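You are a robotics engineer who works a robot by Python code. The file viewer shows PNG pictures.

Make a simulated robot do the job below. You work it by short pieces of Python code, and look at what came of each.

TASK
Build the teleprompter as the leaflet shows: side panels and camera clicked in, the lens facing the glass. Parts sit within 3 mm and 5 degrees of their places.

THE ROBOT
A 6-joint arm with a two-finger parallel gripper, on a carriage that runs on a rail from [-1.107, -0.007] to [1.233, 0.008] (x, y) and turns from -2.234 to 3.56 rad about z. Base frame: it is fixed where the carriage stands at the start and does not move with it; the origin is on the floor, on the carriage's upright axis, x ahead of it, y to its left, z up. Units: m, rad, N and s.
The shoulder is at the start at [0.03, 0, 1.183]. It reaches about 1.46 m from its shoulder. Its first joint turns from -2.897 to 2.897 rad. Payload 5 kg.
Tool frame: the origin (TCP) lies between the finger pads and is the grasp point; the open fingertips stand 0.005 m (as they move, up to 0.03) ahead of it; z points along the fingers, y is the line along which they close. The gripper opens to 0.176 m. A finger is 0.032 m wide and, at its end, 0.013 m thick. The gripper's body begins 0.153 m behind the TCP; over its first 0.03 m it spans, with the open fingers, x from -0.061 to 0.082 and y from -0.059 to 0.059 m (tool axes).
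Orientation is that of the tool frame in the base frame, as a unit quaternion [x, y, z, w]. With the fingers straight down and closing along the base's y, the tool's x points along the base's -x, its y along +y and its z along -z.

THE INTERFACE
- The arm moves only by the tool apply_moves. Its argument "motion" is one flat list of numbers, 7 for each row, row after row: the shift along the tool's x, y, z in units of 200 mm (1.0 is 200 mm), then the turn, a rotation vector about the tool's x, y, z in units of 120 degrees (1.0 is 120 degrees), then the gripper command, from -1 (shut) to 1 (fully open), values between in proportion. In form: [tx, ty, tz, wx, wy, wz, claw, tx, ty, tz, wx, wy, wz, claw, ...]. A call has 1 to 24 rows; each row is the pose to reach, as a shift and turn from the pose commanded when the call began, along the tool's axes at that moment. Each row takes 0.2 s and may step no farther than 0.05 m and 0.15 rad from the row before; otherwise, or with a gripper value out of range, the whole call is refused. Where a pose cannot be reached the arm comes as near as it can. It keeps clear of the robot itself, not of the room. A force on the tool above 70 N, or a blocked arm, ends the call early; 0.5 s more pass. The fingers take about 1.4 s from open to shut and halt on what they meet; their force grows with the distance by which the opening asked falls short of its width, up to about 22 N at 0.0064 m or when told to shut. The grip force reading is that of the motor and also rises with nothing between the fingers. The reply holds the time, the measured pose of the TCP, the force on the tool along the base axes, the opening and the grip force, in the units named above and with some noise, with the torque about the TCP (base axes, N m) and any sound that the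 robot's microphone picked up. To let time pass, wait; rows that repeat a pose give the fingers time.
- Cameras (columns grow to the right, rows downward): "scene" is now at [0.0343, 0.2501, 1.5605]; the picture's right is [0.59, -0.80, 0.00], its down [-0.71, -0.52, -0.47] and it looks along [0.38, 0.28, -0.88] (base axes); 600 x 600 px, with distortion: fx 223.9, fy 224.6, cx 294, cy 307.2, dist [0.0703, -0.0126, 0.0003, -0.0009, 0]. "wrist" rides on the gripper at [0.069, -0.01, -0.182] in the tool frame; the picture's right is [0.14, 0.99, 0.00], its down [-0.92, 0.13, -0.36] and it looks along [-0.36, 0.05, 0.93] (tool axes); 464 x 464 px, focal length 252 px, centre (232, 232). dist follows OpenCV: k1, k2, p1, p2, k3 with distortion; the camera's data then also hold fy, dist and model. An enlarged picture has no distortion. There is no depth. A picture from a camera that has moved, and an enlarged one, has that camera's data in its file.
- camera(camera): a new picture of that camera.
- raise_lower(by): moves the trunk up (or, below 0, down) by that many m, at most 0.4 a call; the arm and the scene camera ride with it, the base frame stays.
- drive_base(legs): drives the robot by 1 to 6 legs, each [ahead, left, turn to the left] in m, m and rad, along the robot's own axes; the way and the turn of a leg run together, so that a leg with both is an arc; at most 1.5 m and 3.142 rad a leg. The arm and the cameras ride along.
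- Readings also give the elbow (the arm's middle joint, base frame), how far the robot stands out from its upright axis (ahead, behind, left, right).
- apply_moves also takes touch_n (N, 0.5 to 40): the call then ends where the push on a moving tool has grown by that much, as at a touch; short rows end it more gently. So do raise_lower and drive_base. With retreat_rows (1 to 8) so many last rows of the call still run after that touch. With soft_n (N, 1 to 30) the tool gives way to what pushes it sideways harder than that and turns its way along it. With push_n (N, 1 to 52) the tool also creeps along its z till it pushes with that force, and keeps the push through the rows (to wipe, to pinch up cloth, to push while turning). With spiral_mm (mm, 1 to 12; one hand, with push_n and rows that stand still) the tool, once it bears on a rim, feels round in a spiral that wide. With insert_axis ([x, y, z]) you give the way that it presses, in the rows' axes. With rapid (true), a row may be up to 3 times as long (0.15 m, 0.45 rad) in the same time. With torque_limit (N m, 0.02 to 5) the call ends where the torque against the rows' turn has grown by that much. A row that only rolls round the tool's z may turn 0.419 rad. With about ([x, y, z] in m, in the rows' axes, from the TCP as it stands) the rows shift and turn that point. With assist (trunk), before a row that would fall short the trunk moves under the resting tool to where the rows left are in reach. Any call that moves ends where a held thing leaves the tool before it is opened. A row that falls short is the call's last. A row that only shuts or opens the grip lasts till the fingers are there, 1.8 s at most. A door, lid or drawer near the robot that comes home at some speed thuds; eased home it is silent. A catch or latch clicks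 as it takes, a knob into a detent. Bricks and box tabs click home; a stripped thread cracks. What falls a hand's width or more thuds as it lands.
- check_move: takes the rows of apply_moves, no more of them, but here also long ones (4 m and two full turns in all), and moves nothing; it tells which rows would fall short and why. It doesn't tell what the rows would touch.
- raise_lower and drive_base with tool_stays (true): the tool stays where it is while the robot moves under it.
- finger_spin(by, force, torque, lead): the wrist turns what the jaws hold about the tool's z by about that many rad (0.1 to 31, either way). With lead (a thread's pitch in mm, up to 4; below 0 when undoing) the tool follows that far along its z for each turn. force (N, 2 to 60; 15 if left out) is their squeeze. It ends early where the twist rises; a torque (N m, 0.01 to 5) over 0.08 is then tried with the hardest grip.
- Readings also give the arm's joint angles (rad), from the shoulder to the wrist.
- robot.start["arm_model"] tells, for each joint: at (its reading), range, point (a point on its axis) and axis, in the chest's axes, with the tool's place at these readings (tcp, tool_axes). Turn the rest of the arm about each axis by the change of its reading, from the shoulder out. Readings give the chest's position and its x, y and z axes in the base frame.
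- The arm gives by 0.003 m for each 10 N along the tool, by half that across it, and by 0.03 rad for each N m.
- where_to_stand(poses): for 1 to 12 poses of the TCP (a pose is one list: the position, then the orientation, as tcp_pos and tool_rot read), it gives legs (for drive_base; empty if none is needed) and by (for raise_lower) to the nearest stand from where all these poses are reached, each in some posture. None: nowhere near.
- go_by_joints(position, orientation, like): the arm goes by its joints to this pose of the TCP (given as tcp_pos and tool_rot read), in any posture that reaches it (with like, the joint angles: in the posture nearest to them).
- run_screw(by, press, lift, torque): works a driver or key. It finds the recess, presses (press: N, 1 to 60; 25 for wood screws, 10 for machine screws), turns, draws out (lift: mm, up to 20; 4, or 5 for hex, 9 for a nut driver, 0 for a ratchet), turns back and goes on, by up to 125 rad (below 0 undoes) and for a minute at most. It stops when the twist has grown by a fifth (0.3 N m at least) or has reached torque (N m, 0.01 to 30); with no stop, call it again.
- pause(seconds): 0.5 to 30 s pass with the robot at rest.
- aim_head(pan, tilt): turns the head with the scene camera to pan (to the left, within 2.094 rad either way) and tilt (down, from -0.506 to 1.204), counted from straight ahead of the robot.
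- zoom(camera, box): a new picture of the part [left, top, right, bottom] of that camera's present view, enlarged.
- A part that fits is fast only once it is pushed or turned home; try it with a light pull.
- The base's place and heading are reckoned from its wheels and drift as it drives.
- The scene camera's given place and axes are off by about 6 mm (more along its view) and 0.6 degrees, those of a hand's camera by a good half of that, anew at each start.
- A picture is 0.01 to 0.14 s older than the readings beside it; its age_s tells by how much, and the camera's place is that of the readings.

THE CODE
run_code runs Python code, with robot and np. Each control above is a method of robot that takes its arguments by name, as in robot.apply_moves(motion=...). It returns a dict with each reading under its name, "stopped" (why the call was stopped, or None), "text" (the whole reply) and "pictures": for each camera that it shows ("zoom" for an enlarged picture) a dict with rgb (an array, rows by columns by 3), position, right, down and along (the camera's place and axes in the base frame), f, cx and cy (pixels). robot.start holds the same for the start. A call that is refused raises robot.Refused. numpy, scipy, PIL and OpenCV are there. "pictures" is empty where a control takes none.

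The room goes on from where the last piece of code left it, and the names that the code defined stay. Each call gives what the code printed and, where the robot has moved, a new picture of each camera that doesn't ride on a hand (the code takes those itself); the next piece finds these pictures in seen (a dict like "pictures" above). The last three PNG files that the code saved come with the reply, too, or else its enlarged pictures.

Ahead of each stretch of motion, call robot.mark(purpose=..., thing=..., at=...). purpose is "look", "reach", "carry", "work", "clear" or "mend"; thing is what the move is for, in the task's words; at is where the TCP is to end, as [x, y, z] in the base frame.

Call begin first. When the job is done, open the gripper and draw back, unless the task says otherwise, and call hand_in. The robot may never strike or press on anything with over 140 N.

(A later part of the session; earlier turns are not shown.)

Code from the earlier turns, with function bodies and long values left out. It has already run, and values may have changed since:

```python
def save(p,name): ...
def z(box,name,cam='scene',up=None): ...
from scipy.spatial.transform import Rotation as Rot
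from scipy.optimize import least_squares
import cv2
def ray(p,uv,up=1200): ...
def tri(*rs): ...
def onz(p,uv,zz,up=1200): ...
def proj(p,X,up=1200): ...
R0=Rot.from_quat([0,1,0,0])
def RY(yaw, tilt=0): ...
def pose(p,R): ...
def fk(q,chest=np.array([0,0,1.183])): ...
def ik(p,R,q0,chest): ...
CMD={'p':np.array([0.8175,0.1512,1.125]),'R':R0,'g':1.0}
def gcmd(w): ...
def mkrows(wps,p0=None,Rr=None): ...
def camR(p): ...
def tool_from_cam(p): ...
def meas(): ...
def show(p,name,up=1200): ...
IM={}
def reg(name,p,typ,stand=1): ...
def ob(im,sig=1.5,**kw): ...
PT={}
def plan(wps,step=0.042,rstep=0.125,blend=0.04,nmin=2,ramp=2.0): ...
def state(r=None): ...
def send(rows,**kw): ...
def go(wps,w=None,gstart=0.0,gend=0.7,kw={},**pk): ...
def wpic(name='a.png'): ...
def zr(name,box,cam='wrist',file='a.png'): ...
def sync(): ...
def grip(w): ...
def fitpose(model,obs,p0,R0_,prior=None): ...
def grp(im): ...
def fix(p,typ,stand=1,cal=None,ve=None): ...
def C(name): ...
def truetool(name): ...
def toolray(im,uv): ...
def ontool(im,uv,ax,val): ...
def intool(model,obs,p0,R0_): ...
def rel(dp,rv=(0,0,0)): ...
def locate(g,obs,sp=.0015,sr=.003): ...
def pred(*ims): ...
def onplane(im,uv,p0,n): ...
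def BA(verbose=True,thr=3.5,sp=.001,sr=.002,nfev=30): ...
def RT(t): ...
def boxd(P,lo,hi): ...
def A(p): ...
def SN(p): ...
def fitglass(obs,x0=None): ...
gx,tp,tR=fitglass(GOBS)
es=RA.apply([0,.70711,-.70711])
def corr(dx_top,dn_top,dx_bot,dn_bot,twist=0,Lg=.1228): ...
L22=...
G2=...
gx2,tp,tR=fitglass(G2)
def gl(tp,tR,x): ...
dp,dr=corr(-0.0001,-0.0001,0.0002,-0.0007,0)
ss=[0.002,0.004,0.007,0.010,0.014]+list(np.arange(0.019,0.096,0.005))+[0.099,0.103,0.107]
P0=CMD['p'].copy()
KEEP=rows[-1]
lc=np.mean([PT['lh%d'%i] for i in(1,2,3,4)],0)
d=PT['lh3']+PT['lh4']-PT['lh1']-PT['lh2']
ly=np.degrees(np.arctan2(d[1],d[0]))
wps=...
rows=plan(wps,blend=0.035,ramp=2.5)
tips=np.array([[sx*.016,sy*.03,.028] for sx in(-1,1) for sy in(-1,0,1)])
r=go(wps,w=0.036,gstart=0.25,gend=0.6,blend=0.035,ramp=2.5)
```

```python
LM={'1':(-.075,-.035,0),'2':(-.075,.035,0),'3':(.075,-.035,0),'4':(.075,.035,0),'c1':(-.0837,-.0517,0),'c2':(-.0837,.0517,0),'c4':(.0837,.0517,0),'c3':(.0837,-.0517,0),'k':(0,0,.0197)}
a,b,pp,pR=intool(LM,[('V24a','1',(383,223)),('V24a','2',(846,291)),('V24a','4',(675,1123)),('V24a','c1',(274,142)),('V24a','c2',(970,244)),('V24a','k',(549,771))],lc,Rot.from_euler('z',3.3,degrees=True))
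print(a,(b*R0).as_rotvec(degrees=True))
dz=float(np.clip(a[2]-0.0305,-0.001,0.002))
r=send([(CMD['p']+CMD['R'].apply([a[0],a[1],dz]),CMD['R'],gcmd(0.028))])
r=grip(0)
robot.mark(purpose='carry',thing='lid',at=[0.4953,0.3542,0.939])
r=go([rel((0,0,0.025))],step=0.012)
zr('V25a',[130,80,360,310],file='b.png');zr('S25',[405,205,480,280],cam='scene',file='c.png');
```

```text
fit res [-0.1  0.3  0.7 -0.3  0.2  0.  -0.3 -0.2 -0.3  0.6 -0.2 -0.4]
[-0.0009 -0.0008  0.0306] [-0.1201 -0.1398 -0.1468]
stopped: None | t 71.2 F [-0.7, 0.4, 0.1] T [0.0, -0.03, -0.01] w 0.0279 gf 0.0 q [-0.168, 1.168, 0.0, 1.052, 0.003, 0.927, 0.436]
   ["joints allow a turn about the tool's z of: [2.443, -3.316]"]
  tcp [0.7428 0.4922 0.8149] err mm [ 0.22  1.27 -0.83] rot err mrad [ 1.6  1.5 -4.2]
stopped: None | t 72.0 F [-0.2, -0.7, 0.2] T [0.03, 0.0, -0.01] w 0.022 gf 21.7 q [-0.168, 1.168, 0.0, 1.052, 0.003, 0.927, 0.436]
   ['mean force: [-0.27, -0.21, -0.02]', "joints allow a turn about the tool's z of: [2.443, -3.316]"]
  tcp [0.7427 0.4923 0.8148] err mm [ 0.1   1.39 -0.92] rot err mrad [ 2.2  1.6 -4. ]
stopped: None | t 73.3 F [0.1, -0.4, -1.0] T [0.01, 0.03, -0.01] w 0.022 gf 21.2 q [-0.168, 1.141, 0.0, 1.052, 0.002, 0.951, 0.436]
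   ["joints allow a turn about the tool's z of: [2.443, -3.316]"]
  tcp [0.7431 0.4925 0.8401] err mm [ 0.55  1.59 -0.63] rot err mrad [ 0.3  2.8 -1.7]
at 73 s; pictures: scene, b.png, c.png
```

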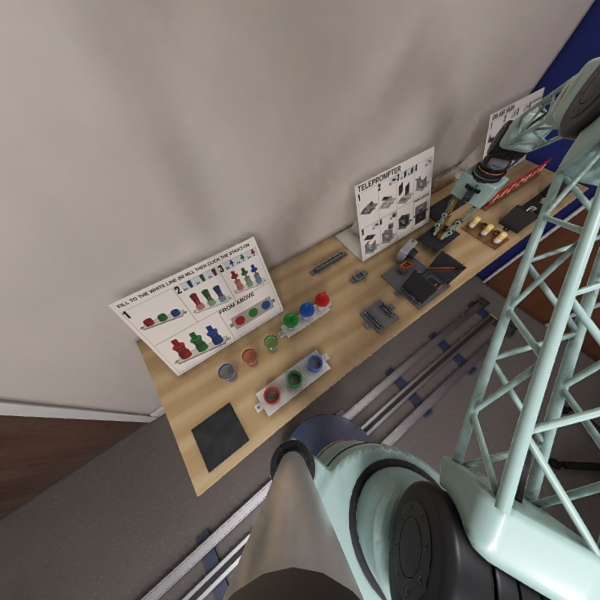

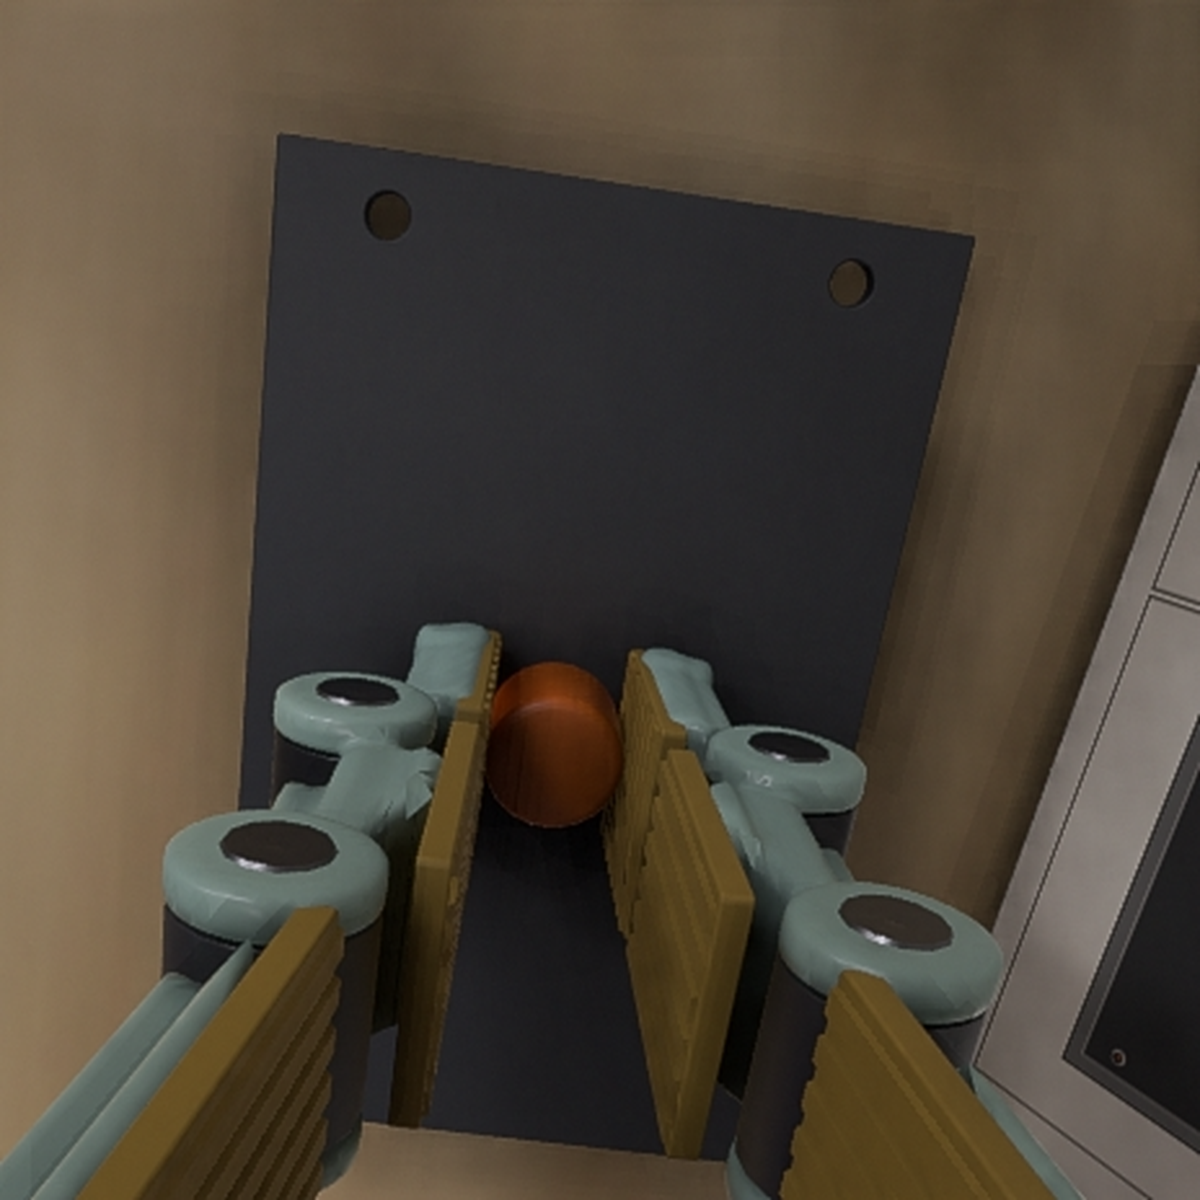

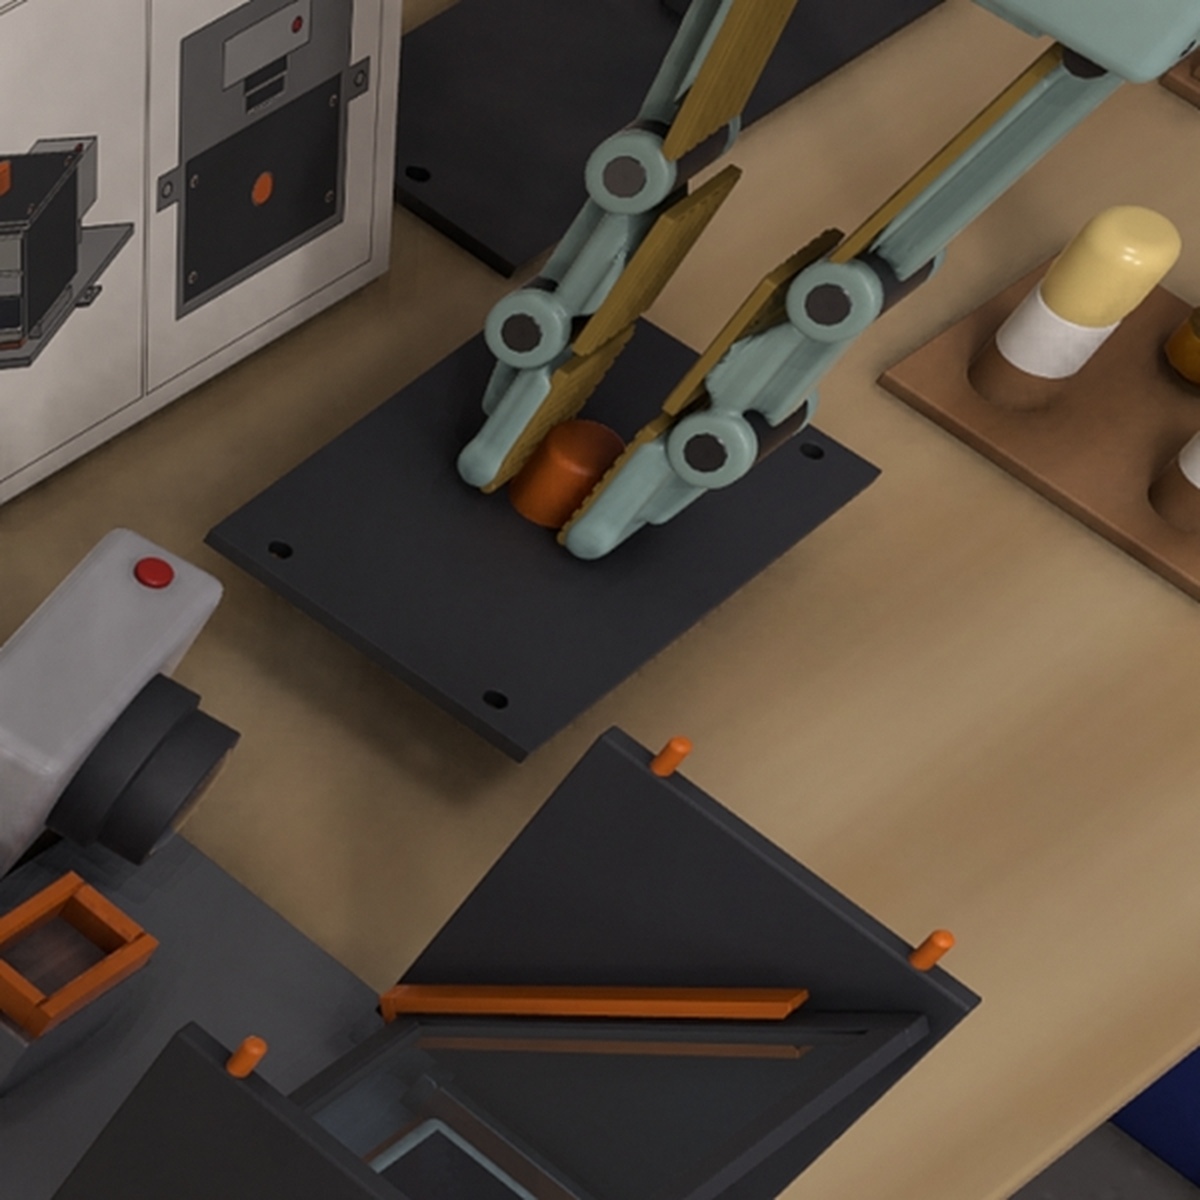

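```python
a,b,pp,pR=intool(LM,[('V25a','1',(388,215)),('V25a','2',(851,283)),('V25a','c1',(279,134)),('V25a','c2',(975,237)),('V25a','k',(554,765))],lc+[0,0,.025],Rot.from_euler('z',3.3,degrees=True))
print(a,(b*R0).as_rotvec(degrees=True))
pc=np.mean([PT[n] for n in('qLf','qLb','qRf','qRb')],0);d=PT['qRf']+PT['qRb']-PT['qLf']-PT['qLb'];py=np.degrees(np.arctan2(d[1],d[0]));print(pc,py)
x,y=CMD['p'][:2];Rl=RY(0.5);tg=pc-Rl.apply([a[0],a[1],0])+[0,-0.0005,0]
r=go([((x-0.01,y-0.01,0.955),CMD['R']),((0.66,0.44,0.98),RY(2.3)),((tg[0],tg[1],0.98),Rl),((tg[0],tg[1],0.954),Rl)],step=0.036,blend=0.04,ramp=3);print(r['tcp_pos'])
wpic()
zr('V26a',[130,80,360,310],file='b.png');zr('S26',[392,235,482,325],cam='scene',file='c.png');pred('V26a','S26')
```

```text
fit res [-0.3  0.3  0.9  0.1 -0.  -0.1 -0.5 -0.  -0.1 -0.2]
[ 0.0003 -0.0002  0.0282] [-0.2324 -2.1038 -0.1184]
[0.4953 0.3543 0.9126] 0.4199489705696029
stopped: None | t 76.5 F [0.1, 0.5, -1.7] T [-0.03, -0.04, -0.02] w 0.022 gf 21.8 q [-0.166, 0.681, 0.0, 1.894, -0.005, 0.571, 0.489]
   ["joints allow a turn about the tool's z of: [2.443, -3.491]"]
  tcp [0.4956 0.3542 0.9521] err mm [ 0.02  0.17 -1.94] rot err mrad [-3.8  1.  -0.1]
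[0.4948, 0.3543, 0.9539]
V26a  bBL=(1164,275) bFL=(355,154) bFR=(299,850) btn=(1151,1067) kL1=(403,430) kL2=(648,465) kR1=(380,658) kR2=(610,690) lc1=(725,1120) lc2=(1048,1145) lh1=(773,1148) lh2=(990,1164) sL=(775,157) sR=(633,929) kLa=(412,293) kLb=(675,331) kRa=(364,771) kRb=(597,801) oC1=(941,564) oC2=(1061,580) oC3=(900,725) oC4=(1015,742) oL1=(423,199) oL2=(772,250) oL3=(415,274) oL4=(758,325) oR1=(409,801) oR2=(620,829) oR3=(402,856) oR4=(611,883) Mbi=(743,1065) Mbo=(740,1086) Mfi=(256,1004) Mfo=(254,1027) qRb=(674,1092) qRf=(322,1049) Nfi=(310,222) Nfo=(314,188) eRl=(658,831) eRu=(697,849) mRl=(364,914) qLb=(846,282) qLf=(397,217)
S26  bFL=(394,986) bFR=(786,679) btn=(297,85) kL1=(489,827) kL2=(322,683) kR1=(618,729) kR2=(452,589) knob=(616,39) lc1=(566,288) lc2=(311,105) lc3=(855,57) lh1=(540,245) lh2=(367,122) lh3=(799,41) pLf=(38,1026) pRb=(26,683) pRf=(238,875) ph1=(946,368) ph2=(843,257) ph4=(1103,170) rsR=(27,954) sL=(98,774) sR=(543,453) kLa=(420,886) kLb=(248,733) kRa=(690,678) kRb=(516,537) oC1=(213,454) oC2=(139,393) oC3=(302,393) oC4=(229,333) oL1=(383,905) oL2=(163,711) oL3=(420,877) oL4=(201,684) oR1=(676,628) oR2=(520,501) oR3=(711,602) oR4=(554,476) Lfi=(77,1081) Lfo=(62,1093) Rbot=(96,1119) Rfi=(262,941) Rfo=(276,929) Mbi=(668,221) Mbo=(679,212) Mfi=(971,448) Mfo=(983,439) qRb=(735,228) qRf=(951,389) Nfi=(633,708) Nfo=(619,719) eRl=(494,477) eRu=(484,438) mRl=(831,488) qLb=(380,477) qLf=(599,655)
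at 77 s; pictures: scene, a.png, b.png, c.png
```

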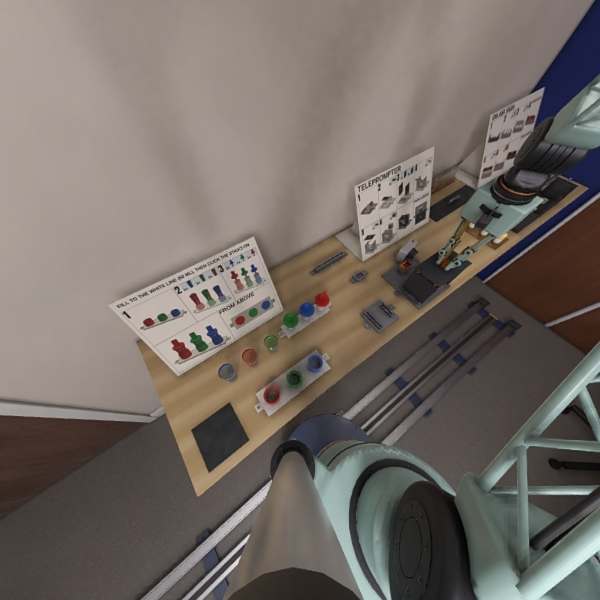

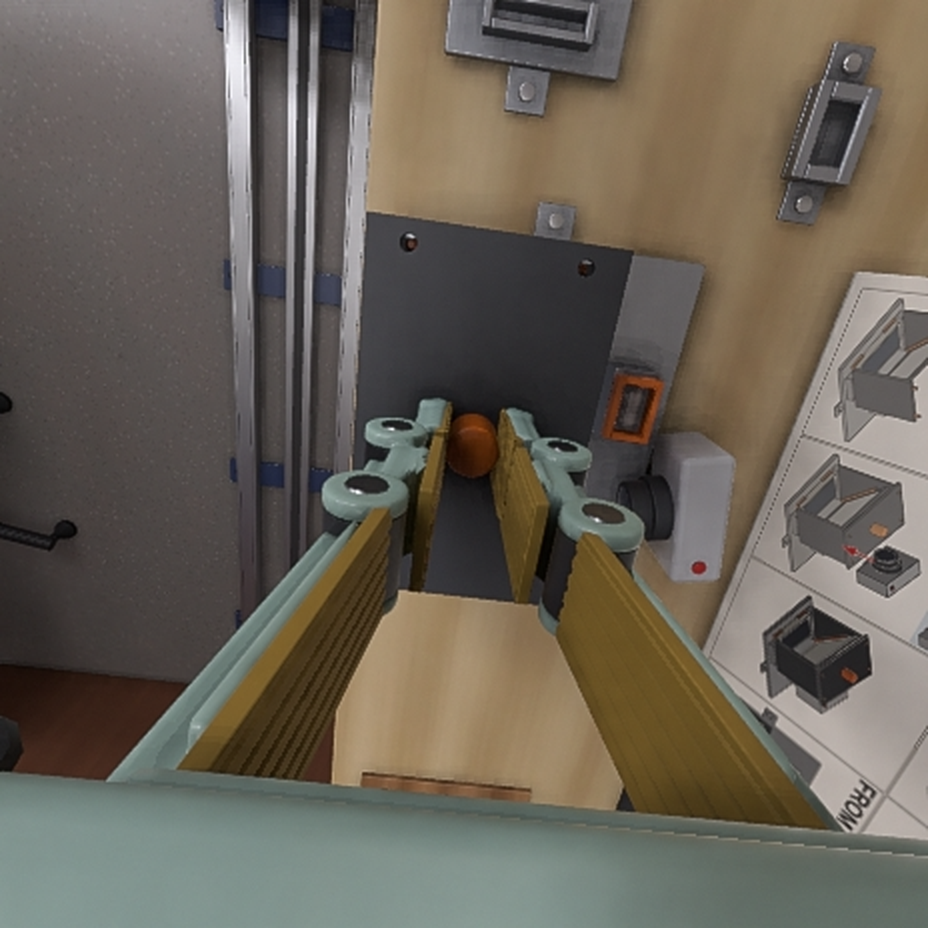

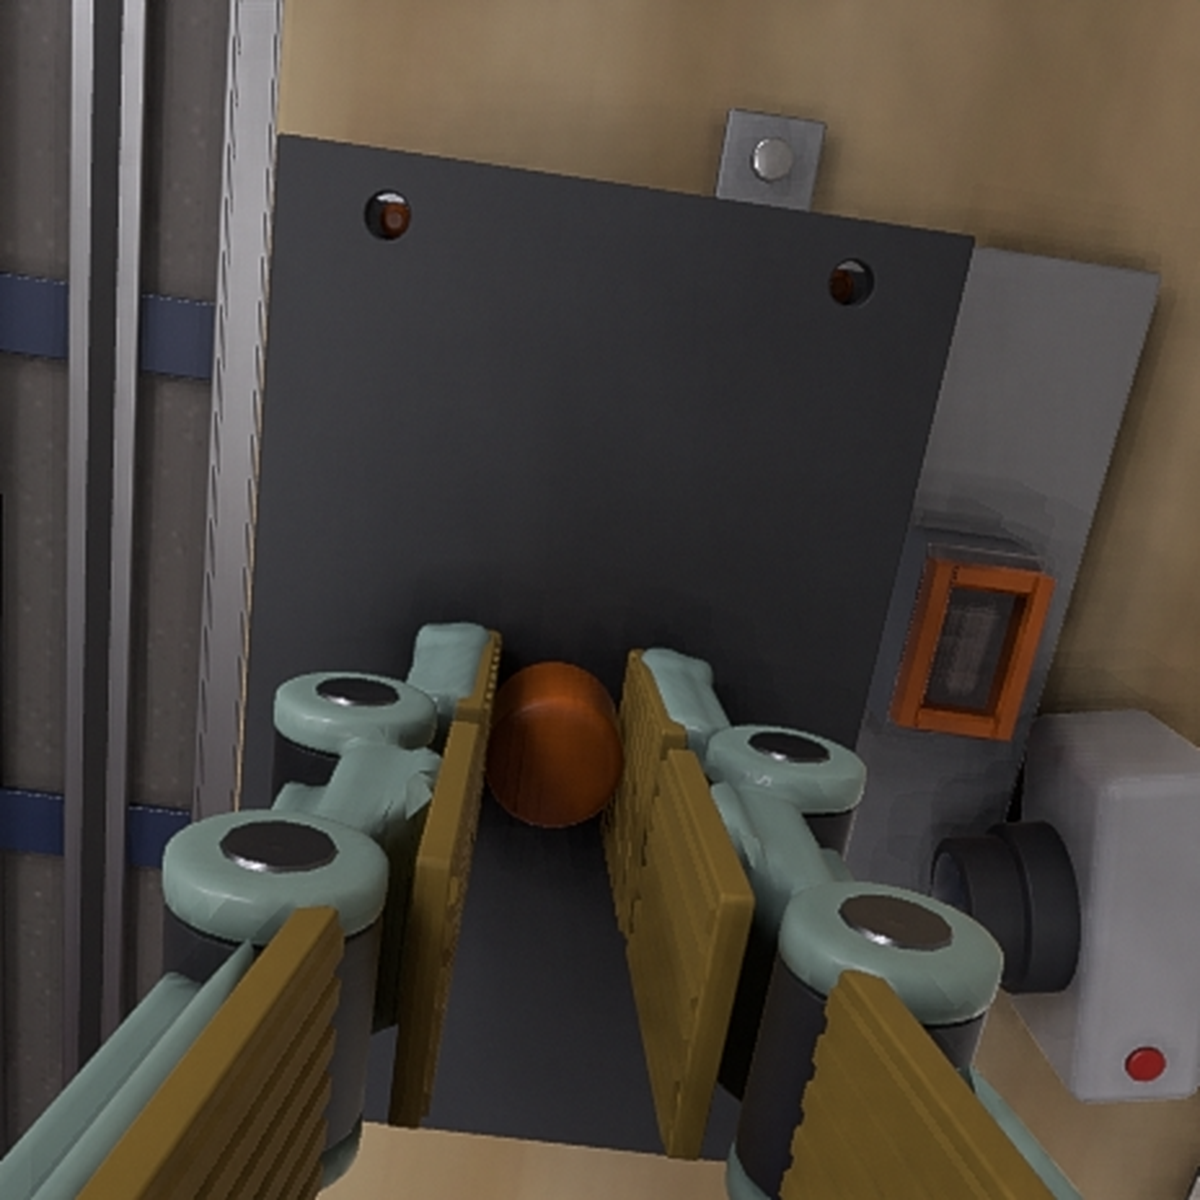

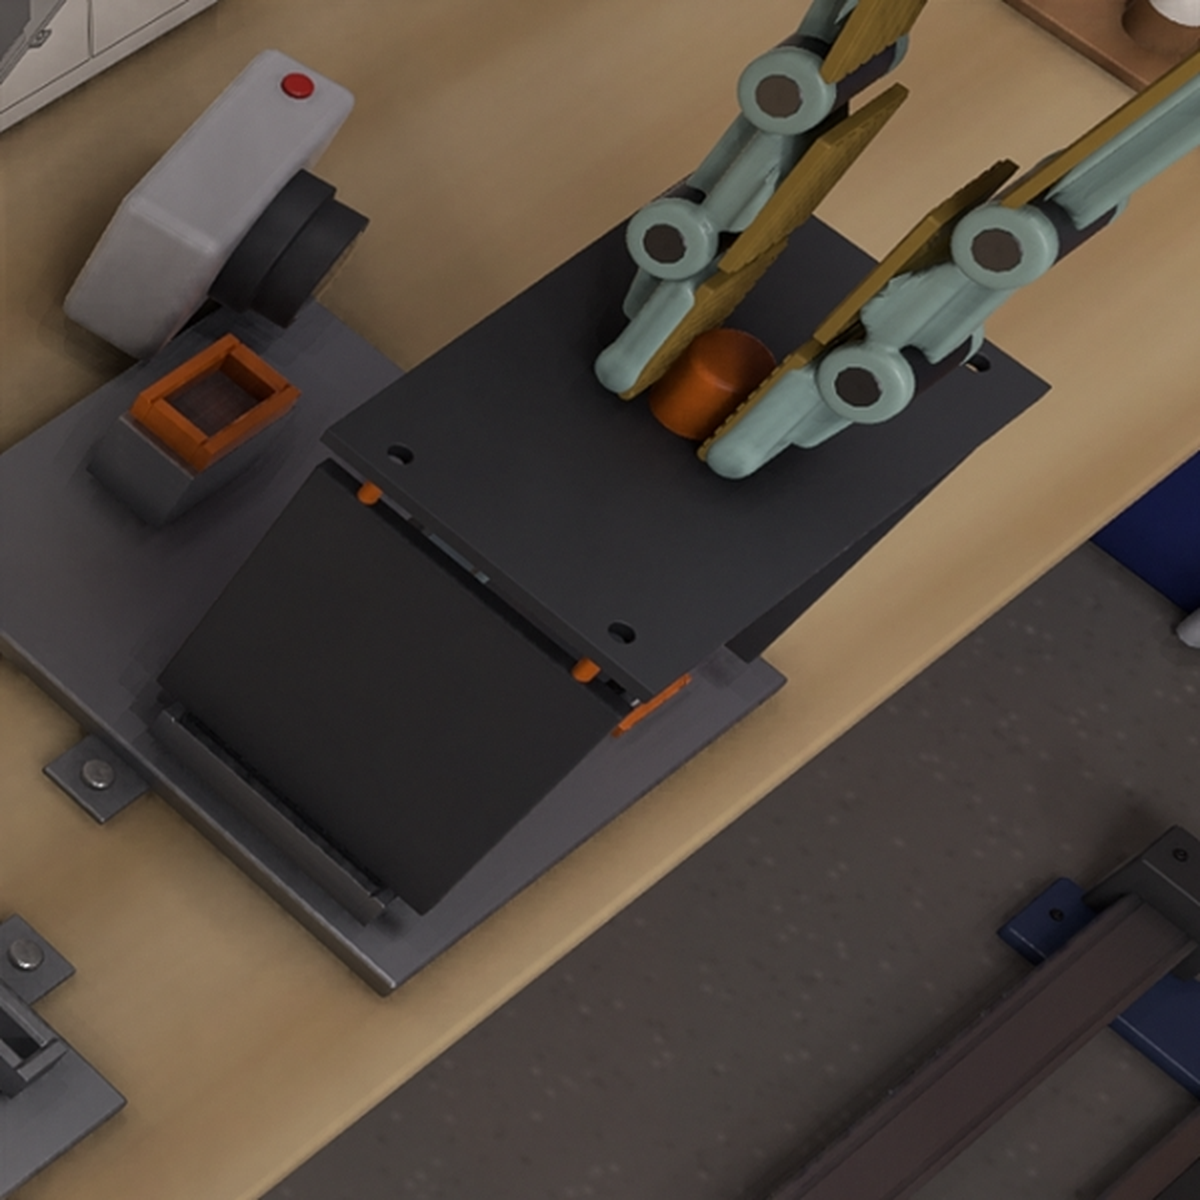

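```python
locate('V26',[('V26a',n,uv) for n,uv in dict(sL=(772,159),bBL=(1158,276),btn=(1146,1064),oC1=(936,564),oC2=(1055,580),oC3=(894,725),oC4=(1009,741),qLf=(394,219),qLb=(842,283)).items()])
locate('S26',[('S26',n,uv) for n,uv in dict(bFL=(393,986),bFR=(787,680),btn=(297,86),rsR=(26,954),sL=(98,774),oC3=(302,394),oC4=(229,334)).items()],sp=.0003,sr=.0006)
a,b,pp,pR=intool(LM,[('V26a','1',(388,215)),('V26a','2',(851,283)),('V26a','c1',(279,134)),('V26a','c2',(975,237)),('V26a','k',(554,765)),
 ('S26','1',(622,633)),('S26','2',(400,455)),('S26','3',(977,363)),('S26','c3',(1052,386)),('S26','c2',(326,431))],(0.495,0.354,0.923),Rot.from_euler('z',.5,degrees=True))
print(a,pp,pR.as_euler('xyz',degrees=True))
for h,n in [('1','qLf'),('2','qLb'),('3','qRf'),('4','qRb')]: print(h,(1000*(PT[n]-pp-pR.apply(LM[h]))).round(2))
zr('V26c',[290,180,400,300],file='a.png');zr('V26d',[280,180,400,300],file='a.png');
```

```text
view V26 [-0.3  0.4  1.   2.4  0.   0.8] res [-1.  -0.5  0.  -0.1 -0.7  1.1  0.  -0.1  0.3  0.1  1.8 -0.5  0.6  0.   0.7 -0.2 -1.3  0.2]
  view S26 [ 0.  -0.   0.   0.  -0.1  0.2] res [ 0.8  0.3 -1.  -0.  -0.1 -0.5  0.7  0.7  0.2  0.3 -0.4 -0.2 -0.2 -0.8]
  fit res [-0.7  0.4  1.2  0.6 -1.5 -0.8  0.   0.5  0.6  0.3 -1.1  0.7 -0.8  0.9  0.  -1.  -0.2  0.7  0.7 -0.4]
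[ 0.0002 -0.0002  0.0301] [0.4951 0.3544 0.9229] [-0.5095 -0.2305  0.6468]
1 [  0.03   0.08 -10.14]
2 [-0.1   0.32 -9.44]
3 [  0.16  -0.32 -11.23]
4 [  0.52  -0.46 -10.58]
at 77 s; pictures: a.png
```

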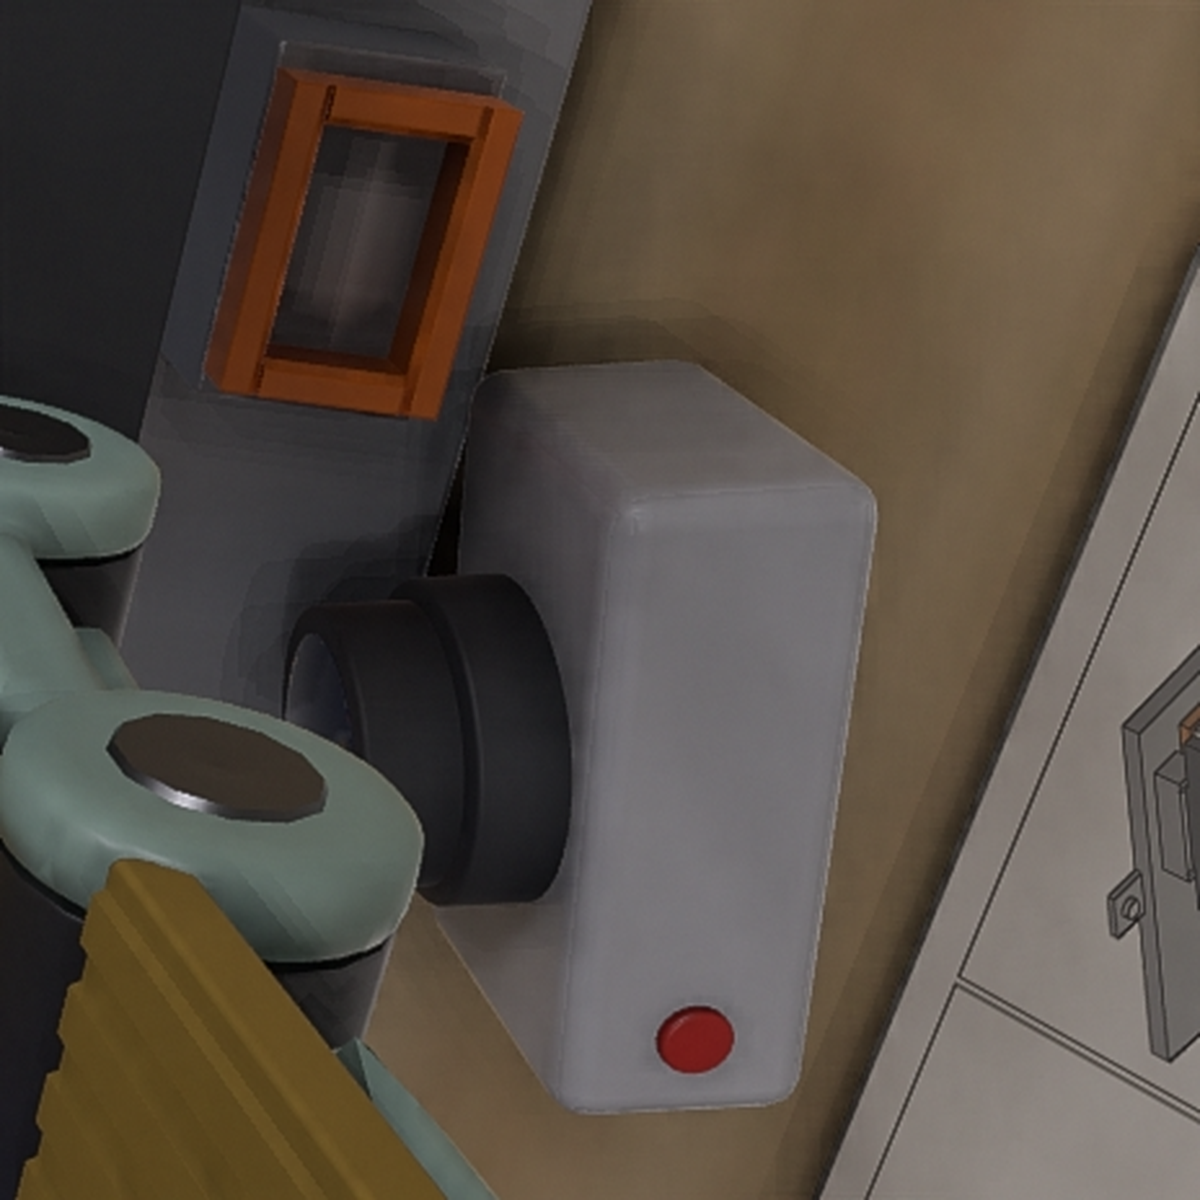

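```python
dr=np.radians([0.35,0.15,-0.2]);dp=np.array([0.00015,-0.0001,0])-np.cross(dr,[0,0,-0.032])
rows=[(*rel(dp*min(1,k/2)+[0,0,-zz],dr*min(1,k/2)),-1.0) for k,zz in enumerate([0.002,0.0045,0.007,0.0095,0.012,0.014,0.016,0.018,0.02],1)];KEEP=rows[-1]
r=send(rows,touch_n=4);print(r['tcp_pos'])
zr('V27a',[130,80,360,310],file='b.png');zr('S27',[392,235,482,325],cam='scene',file='c.png');
```

```text
stopped: stopped in row 8: the force on the tool changed by as much as was asked; the commanded pose now lies on the row's line, as far along as the tool got | t 78.7 F [-0.1, -0.3, -1.1] T [0.0, 0.01, -0.01] w 0.022 gf 21.9 q [-0.162, 0.698, 0.0, 1.899, 0.009, 0.546, 0.473]
   ["joints allow a turn about the tool's z of: [2.443, -3.491]", "stopped in row 8: the force on the tool changed by as much as was asked; the commanded pose now lies on the row's line, as far along as the tool got"]
  tcp [0.4963 0.3542 0.9397] err mm [0. 0. 0.] rot err mrad [0. 0. 0.]
[0.496, 0.3549, 0.9402]
at 79 s; pictures: scene, b.png, c.png
```

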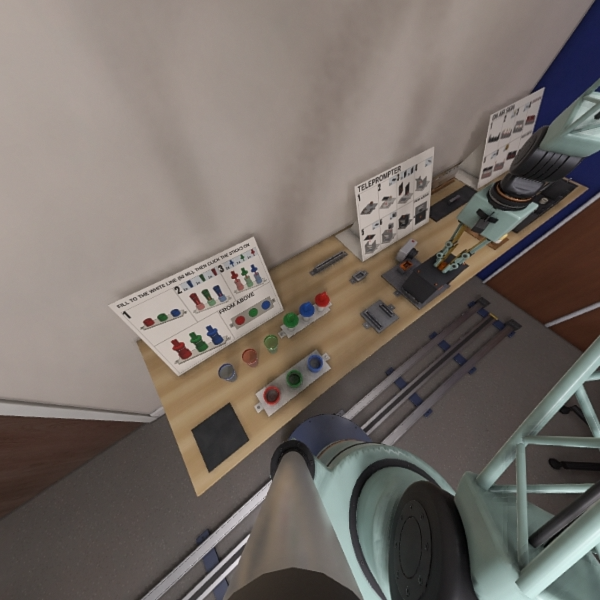

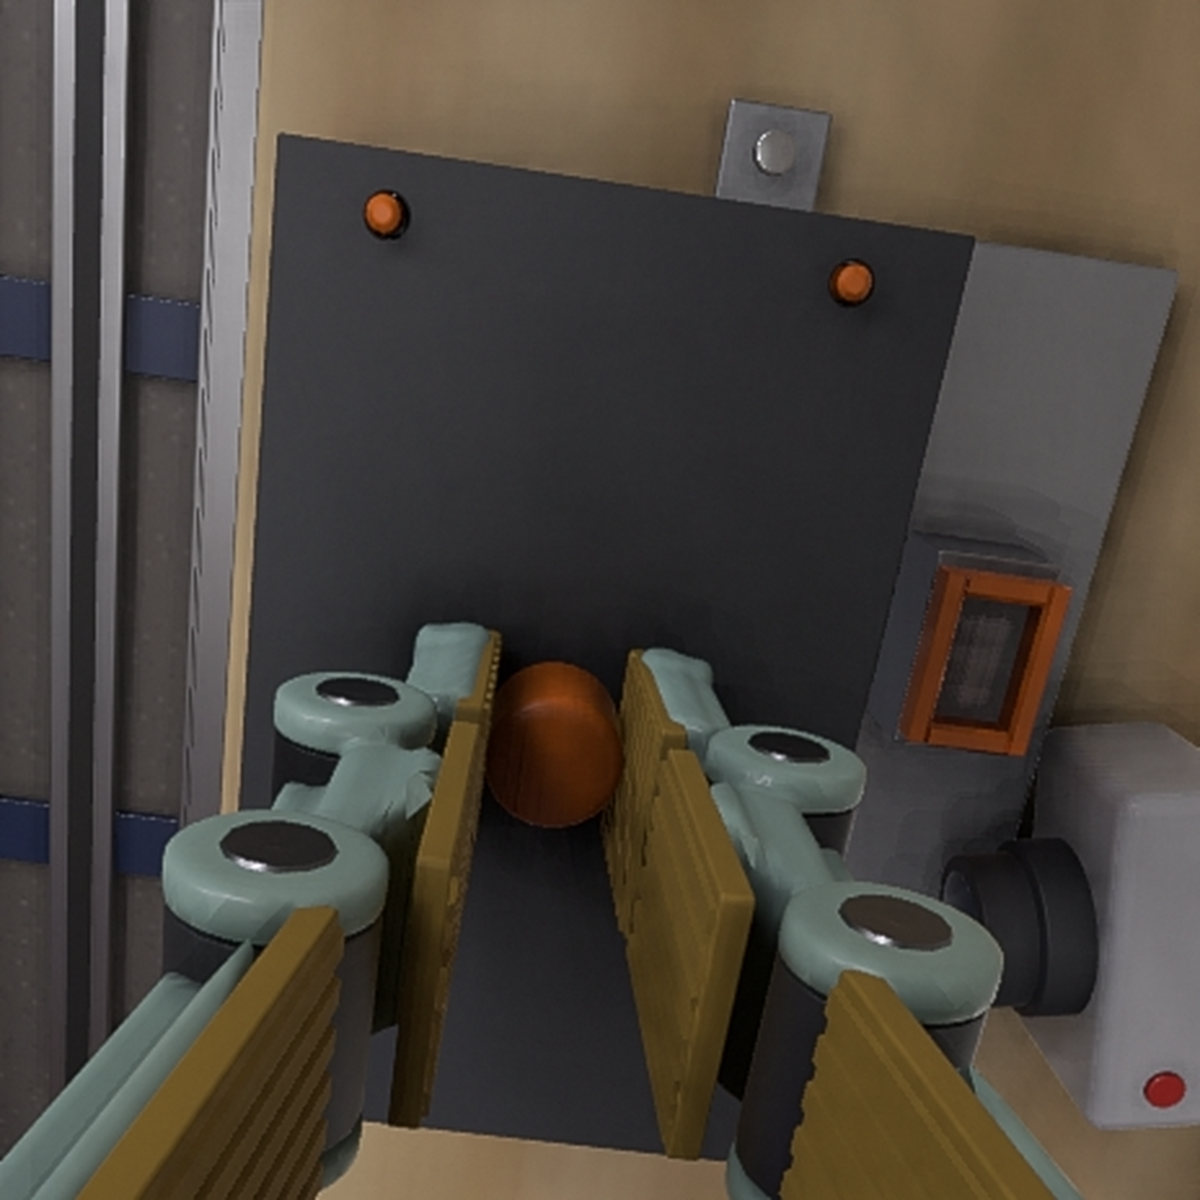

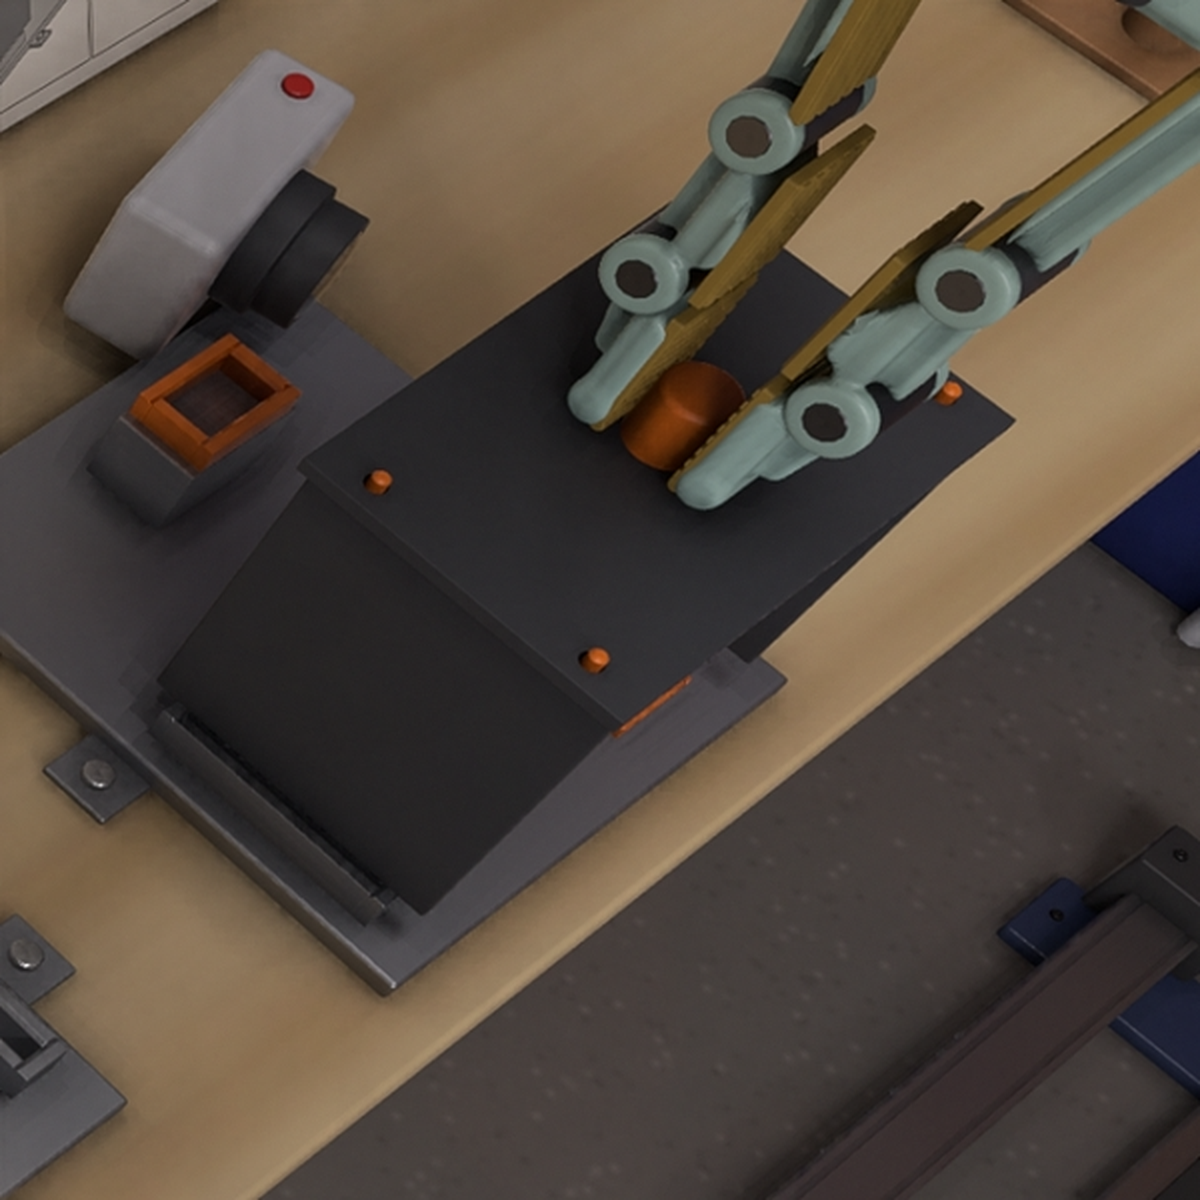

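```python
SIL={'V26d':[(866,600),(838,800),(811,1000),(620,1112),(740,1108),(540,370),(650,361),(760,410),(830,460),(470,965),(520,1040),(459,550)],
'V1cam':[(750,660),(690,830),(630,1000),(470,1049),(550,1070),(600,455),(670,473),(735,513),(397,980),(388,870)],
'S26':[(170,150),(230,85),(100,242),(80,277),(90,330),(120,350),(305,63),(335,83),(335,140)],
'S0base':[(330,225),(390,112),(300,320),(330,392),(365,405),(450,75),(490,87),(503,150)],
'V17a':[(283,960),(400,1006),(520,1000),(320,857)],
'V4b':[(860,68),(960,35),(820,709),(900,733),(1050,733),(1130,718),(749,640)]}
def snap(im,uv,nrm,rad=7):
    g=cv2.GaussianBlur(np.asarray(IM[im][0]['rgb']).astype(np.float32),(0,0),0.6);s=g.shape[0]/1200
    from scipy.ndimage import map_coordinates
    t=np.linspace(-rad,rad,57);tn=np.array([-nrm[1],nrm[0]]);acc=0
    for k in range(-8,9,2):
        P=(np.array(uv)+t[:,None]*nrm+k*tn)*s-.5
        acc=acc+np.stack([map_coordinates(g[...,c],[P[:,1],P[:,0]],order=1,mode='nearest') for c in range(3)],1)
    gr=np.linalg.norm(np.gradient(acc,axis=0),axis=1);return np.array(uv)+t[np.argmax(gr)]*nrm
def raybox(o,d,c,Rr,h):
    o=Rr.inv().apply(o-c);d=Rr.inv().apply(d);t0=-o@d
    t=t0+np.linspace(-.07,.07,1401);q=np.abs(o+t[:,None]*d)-h
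    return (np.linalg.norm(np.maximum(q,0),axis=1)+np.minimum(q.max(1),0)).min()
def fitbox(SIL,x0,prior=None,cams=None):
    R_={im:[ray(C(im),uv) for uv in SIL[im]] for im in SIL}
    def f(x):
        Rr=Rot.from_rotvec(x[3:6])
        out=[(raybox(o,d,x[:3],Rr,x[6:9]-x[9])-x[9])/0.0003 for im in R_ for o,d in R_[im]]
        return np.r_[out,(x-x0)/np.array(prior)]
    s=least_squares(f,x0,x_scale=.001,loss='soft_l1',diff_step=None);print('res mm',(s.fun[:-10]*.3).round(1));return s.x
x0=np.array([.555,.516,.816,0,0,.2,.045,.015,.028,.003])
cb=fitbox(SIL,x0,[.02]*3+[.3]*3+[.01]*3+[.0005])
def refine(SIL,cb):
    out={}
    for im in SIL:
        c=C(im);Rr=Rot.from_rotvec(cb[3:6]);out[im]=[]
        for uv in SIL[im]:
            F=lambda u:raybox(*ray(c,u),cb[:3],Rr,cb[6:9]-cb[9]);uv=np.array(uv,float)
            n=np.array([F(uv+[2,0])-F(uv-[2,0]),F(uv+[0,2])-F(uv-[0,2])]);n/=np.linalg.norm(n)+1e-12
            out[im].append(snap(im,uv,n))
    return out
cb=fitbox(refine(SIL,cb),cb,[.02]*3+[.3]*3+[.01]*3+[.0005])
CR=Rot.from_rotvec(cb[3:6]);print(cb,CR.as_euler('xyz',degrees=True),'button',CR.inv().apply(PT['btn']-cb[:3]))
cC=np.mean([PT['oC%d'%i] for i in(1,2,3,4)],0);print(cC,A(cC))
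print('inner',[onz(C('V1cam'),uv,cC[2]-0.001) for uv in [(458,131),(565,186),(359,316),(461,372)]])
```

```text
res mm [ 0.2  0.3  0.4 -0.3  0.  -0.4 -0.1  0.  -0.1 -1.1 -1.  -0.4  0.1  0.3  0.5  0.3  0.5 -0.1  0.  -0.6 -0.1  0.4 -0.   0.1 -0.2 -0.3 -0.4  0.1  0.5 -0.4  1.
 -0.2 -0.5  0.2  0.3  0.4  0.1  0.5  0.6 -1.2 -0.8 -0.6 -0.4  0.2  0.3  0.4  0.5 -0.2 -0.2 -0.1]
res mm [ 0.1  0.2  0.3  0.  -0.  -0.   0.   0.1  0.3 -0.1 -0.3 -0.2 -0.1 -0.  -0.   0.1  0.1 -0.2 -0.3 -0.3  0.1  0.   0.   0.1 -0.  -0.1 -0.2 -0.1 -0.1 -0.1  0.3
 -0.1 -0.4 -0.2  0.3  0.2 -0.8 -0.3  0.2  0.1  0.6  0.  -1.   0.1  0.3  0.3  0.1  0.1  0.1  0.1]
[0.5572 0.5163 0.8167 0.0034 0.0109 0.2128 0.0458 0.0169 0.0278 0.0043] [ 0.2604  0.5988 12.1934] button [0.0317 0.0001 0.0293]
[0.4943 0.4591 0.8242] [-0.0001  0.105  -0.0791]
inner [array([0.4792, 0.45  , 0.8232]), array([0.4788, 0.4686, 0.8232]), array([0.5099, 0.4499, 0.8232]), array([0.5102, 0.4683, 0.8232])]
at 79 s; pictures: none, as the robot has not moved
```

```python
zr('S27l',[400,190,440,235],cam='scene',file='a.png')
show(IM['V12b'][0],'b.png')
print(IM['S27l'][0]['rgb'].shape)
```

```text
(600, 600, 3)
at 79 s; pictures: a.png, b.png
```

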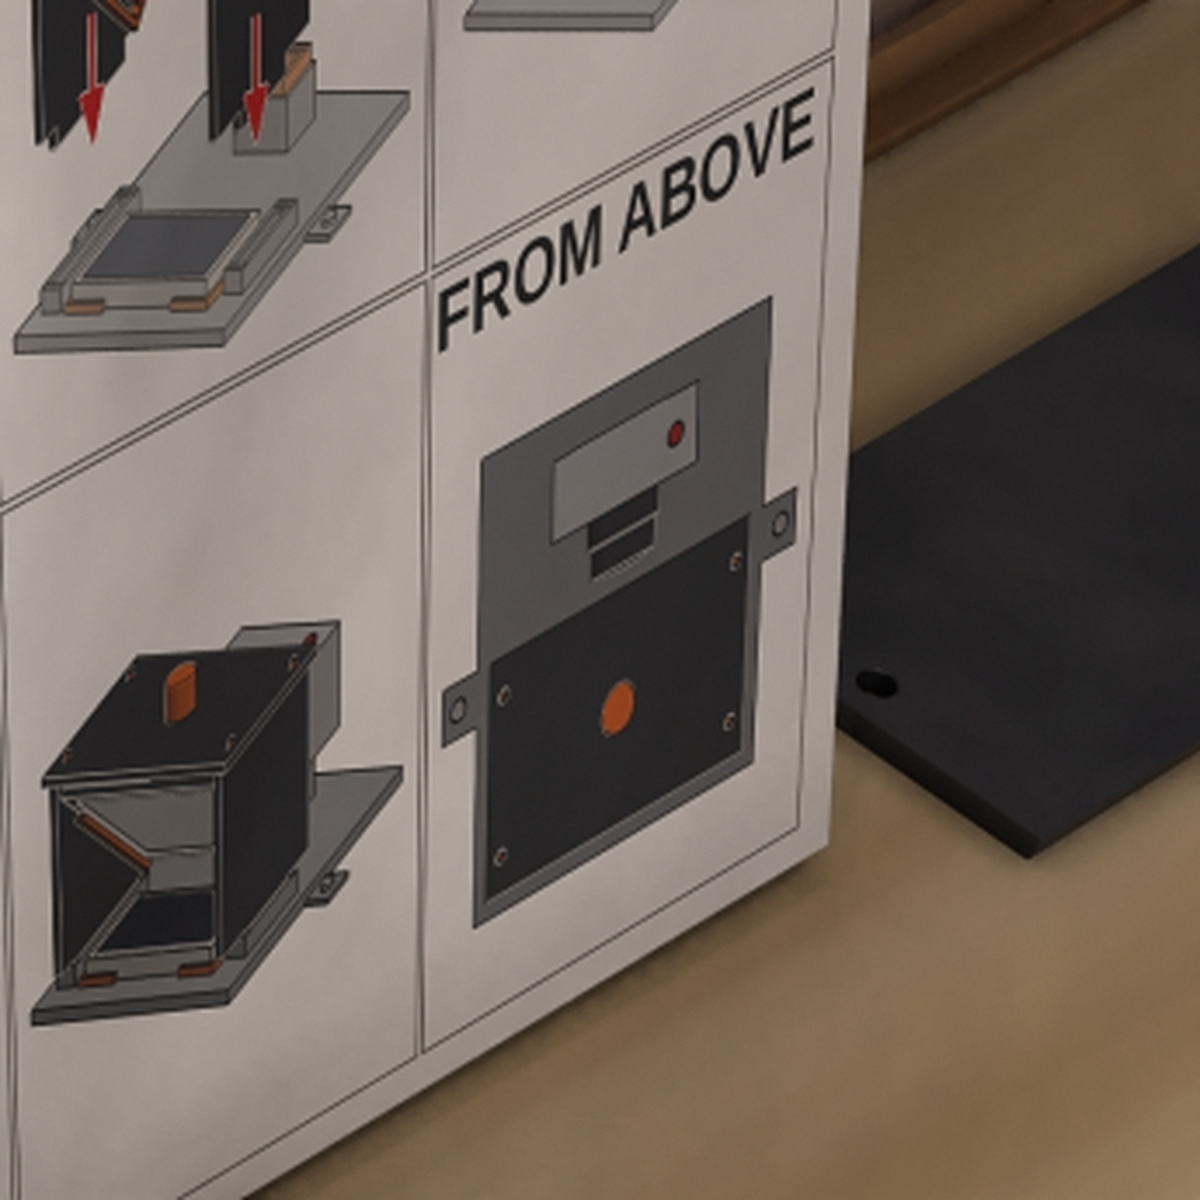

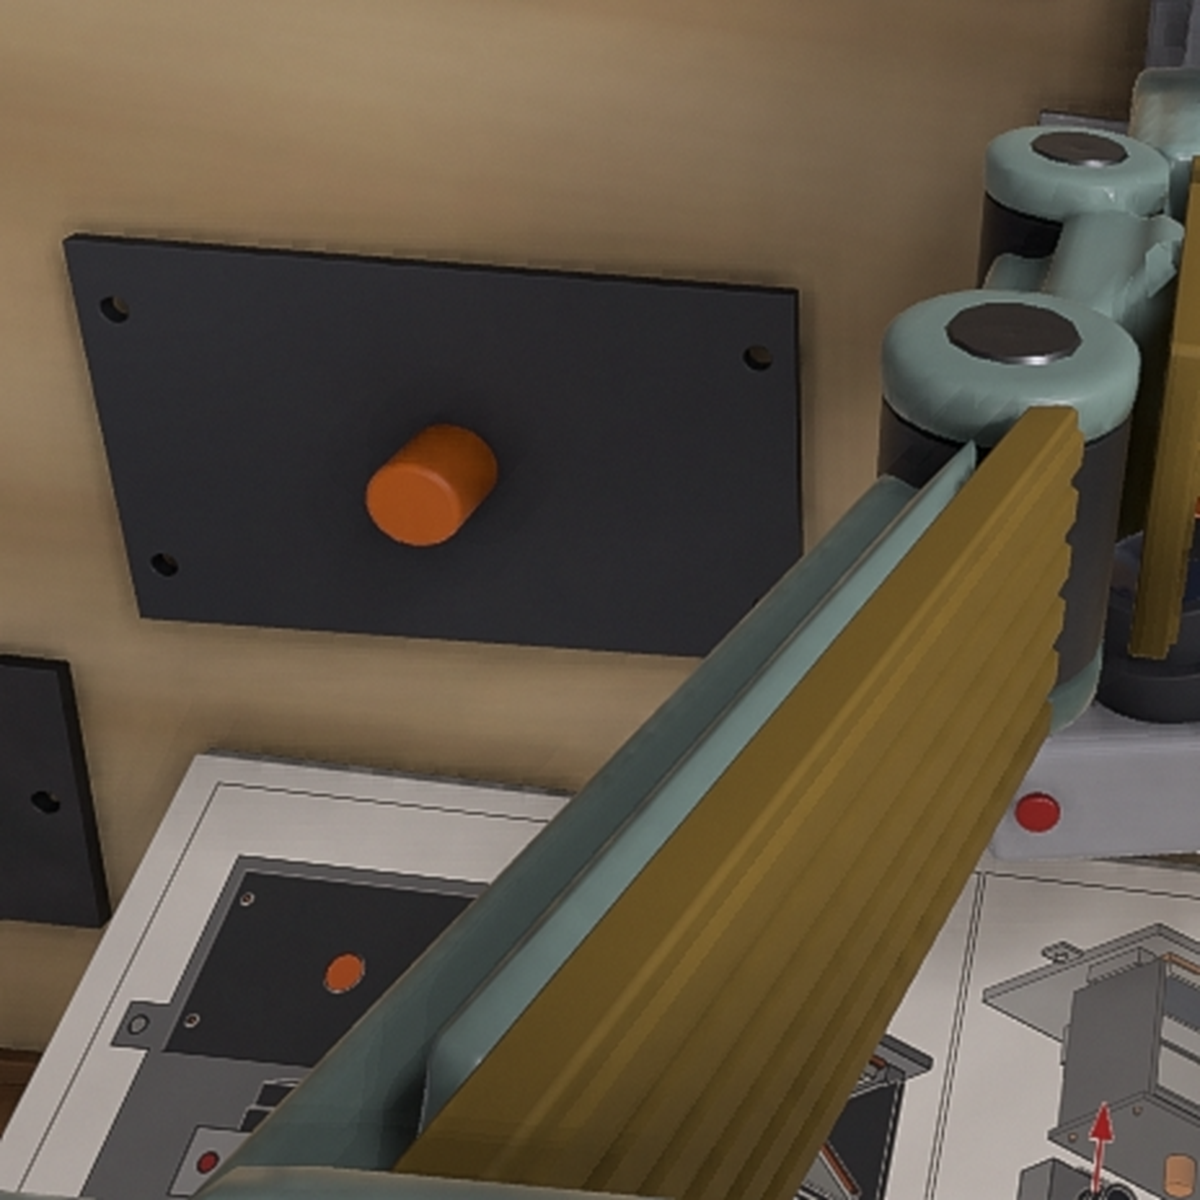

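```python
src=np.array([(474,928),(752,762),(772,296),(482,461),(501,856),(729,721),(736,562),(504,695)],float)
bfl,bfr,bbl=[A(PT[n])[:2] for n in('bFL','bFR','bBL')]
dst=np.array([bfl,bfr,bfr+bbl-bfl,bbl,(-.075,-.035),(.075,-.035),(.075,.035),(-.075,.035)])
H,_=cv2.findHomography(src,dst);Hf=lambda p:cv2.perspectiveTransform(np.array([p],float),H)[0]
print((1000*(Hf(src)-dst)).round(1))
body=Hf([(552,545),(696,463),(698,380),(554,461)]);print(body,body.mean(0),Hf([(676,433)]),Hf([(592,580),(654,545)]))
```

```text
[[-0.3 -0.5]
 [ 0.4 -0.1]
 [ 0.1  0.2]
 [-0.1 -0.1]
 [ 0.3  0.4]
 [-0.5  0.5]
 [-0.2 -0.6]
 [ 0.2  0.2]]
[[-0.0461  0.0874]
 [ 0.0456  0.0871]
 [ 0.0449  0.1216]
 [-0.0461  0.1221]] [-0.0004  0.1046] [[0.0318 0.1047]] [[-0.0197  0.0627]
 [ 0.02    0.0624]]
at 79 s; pictures: none, as the robot has not moved
```

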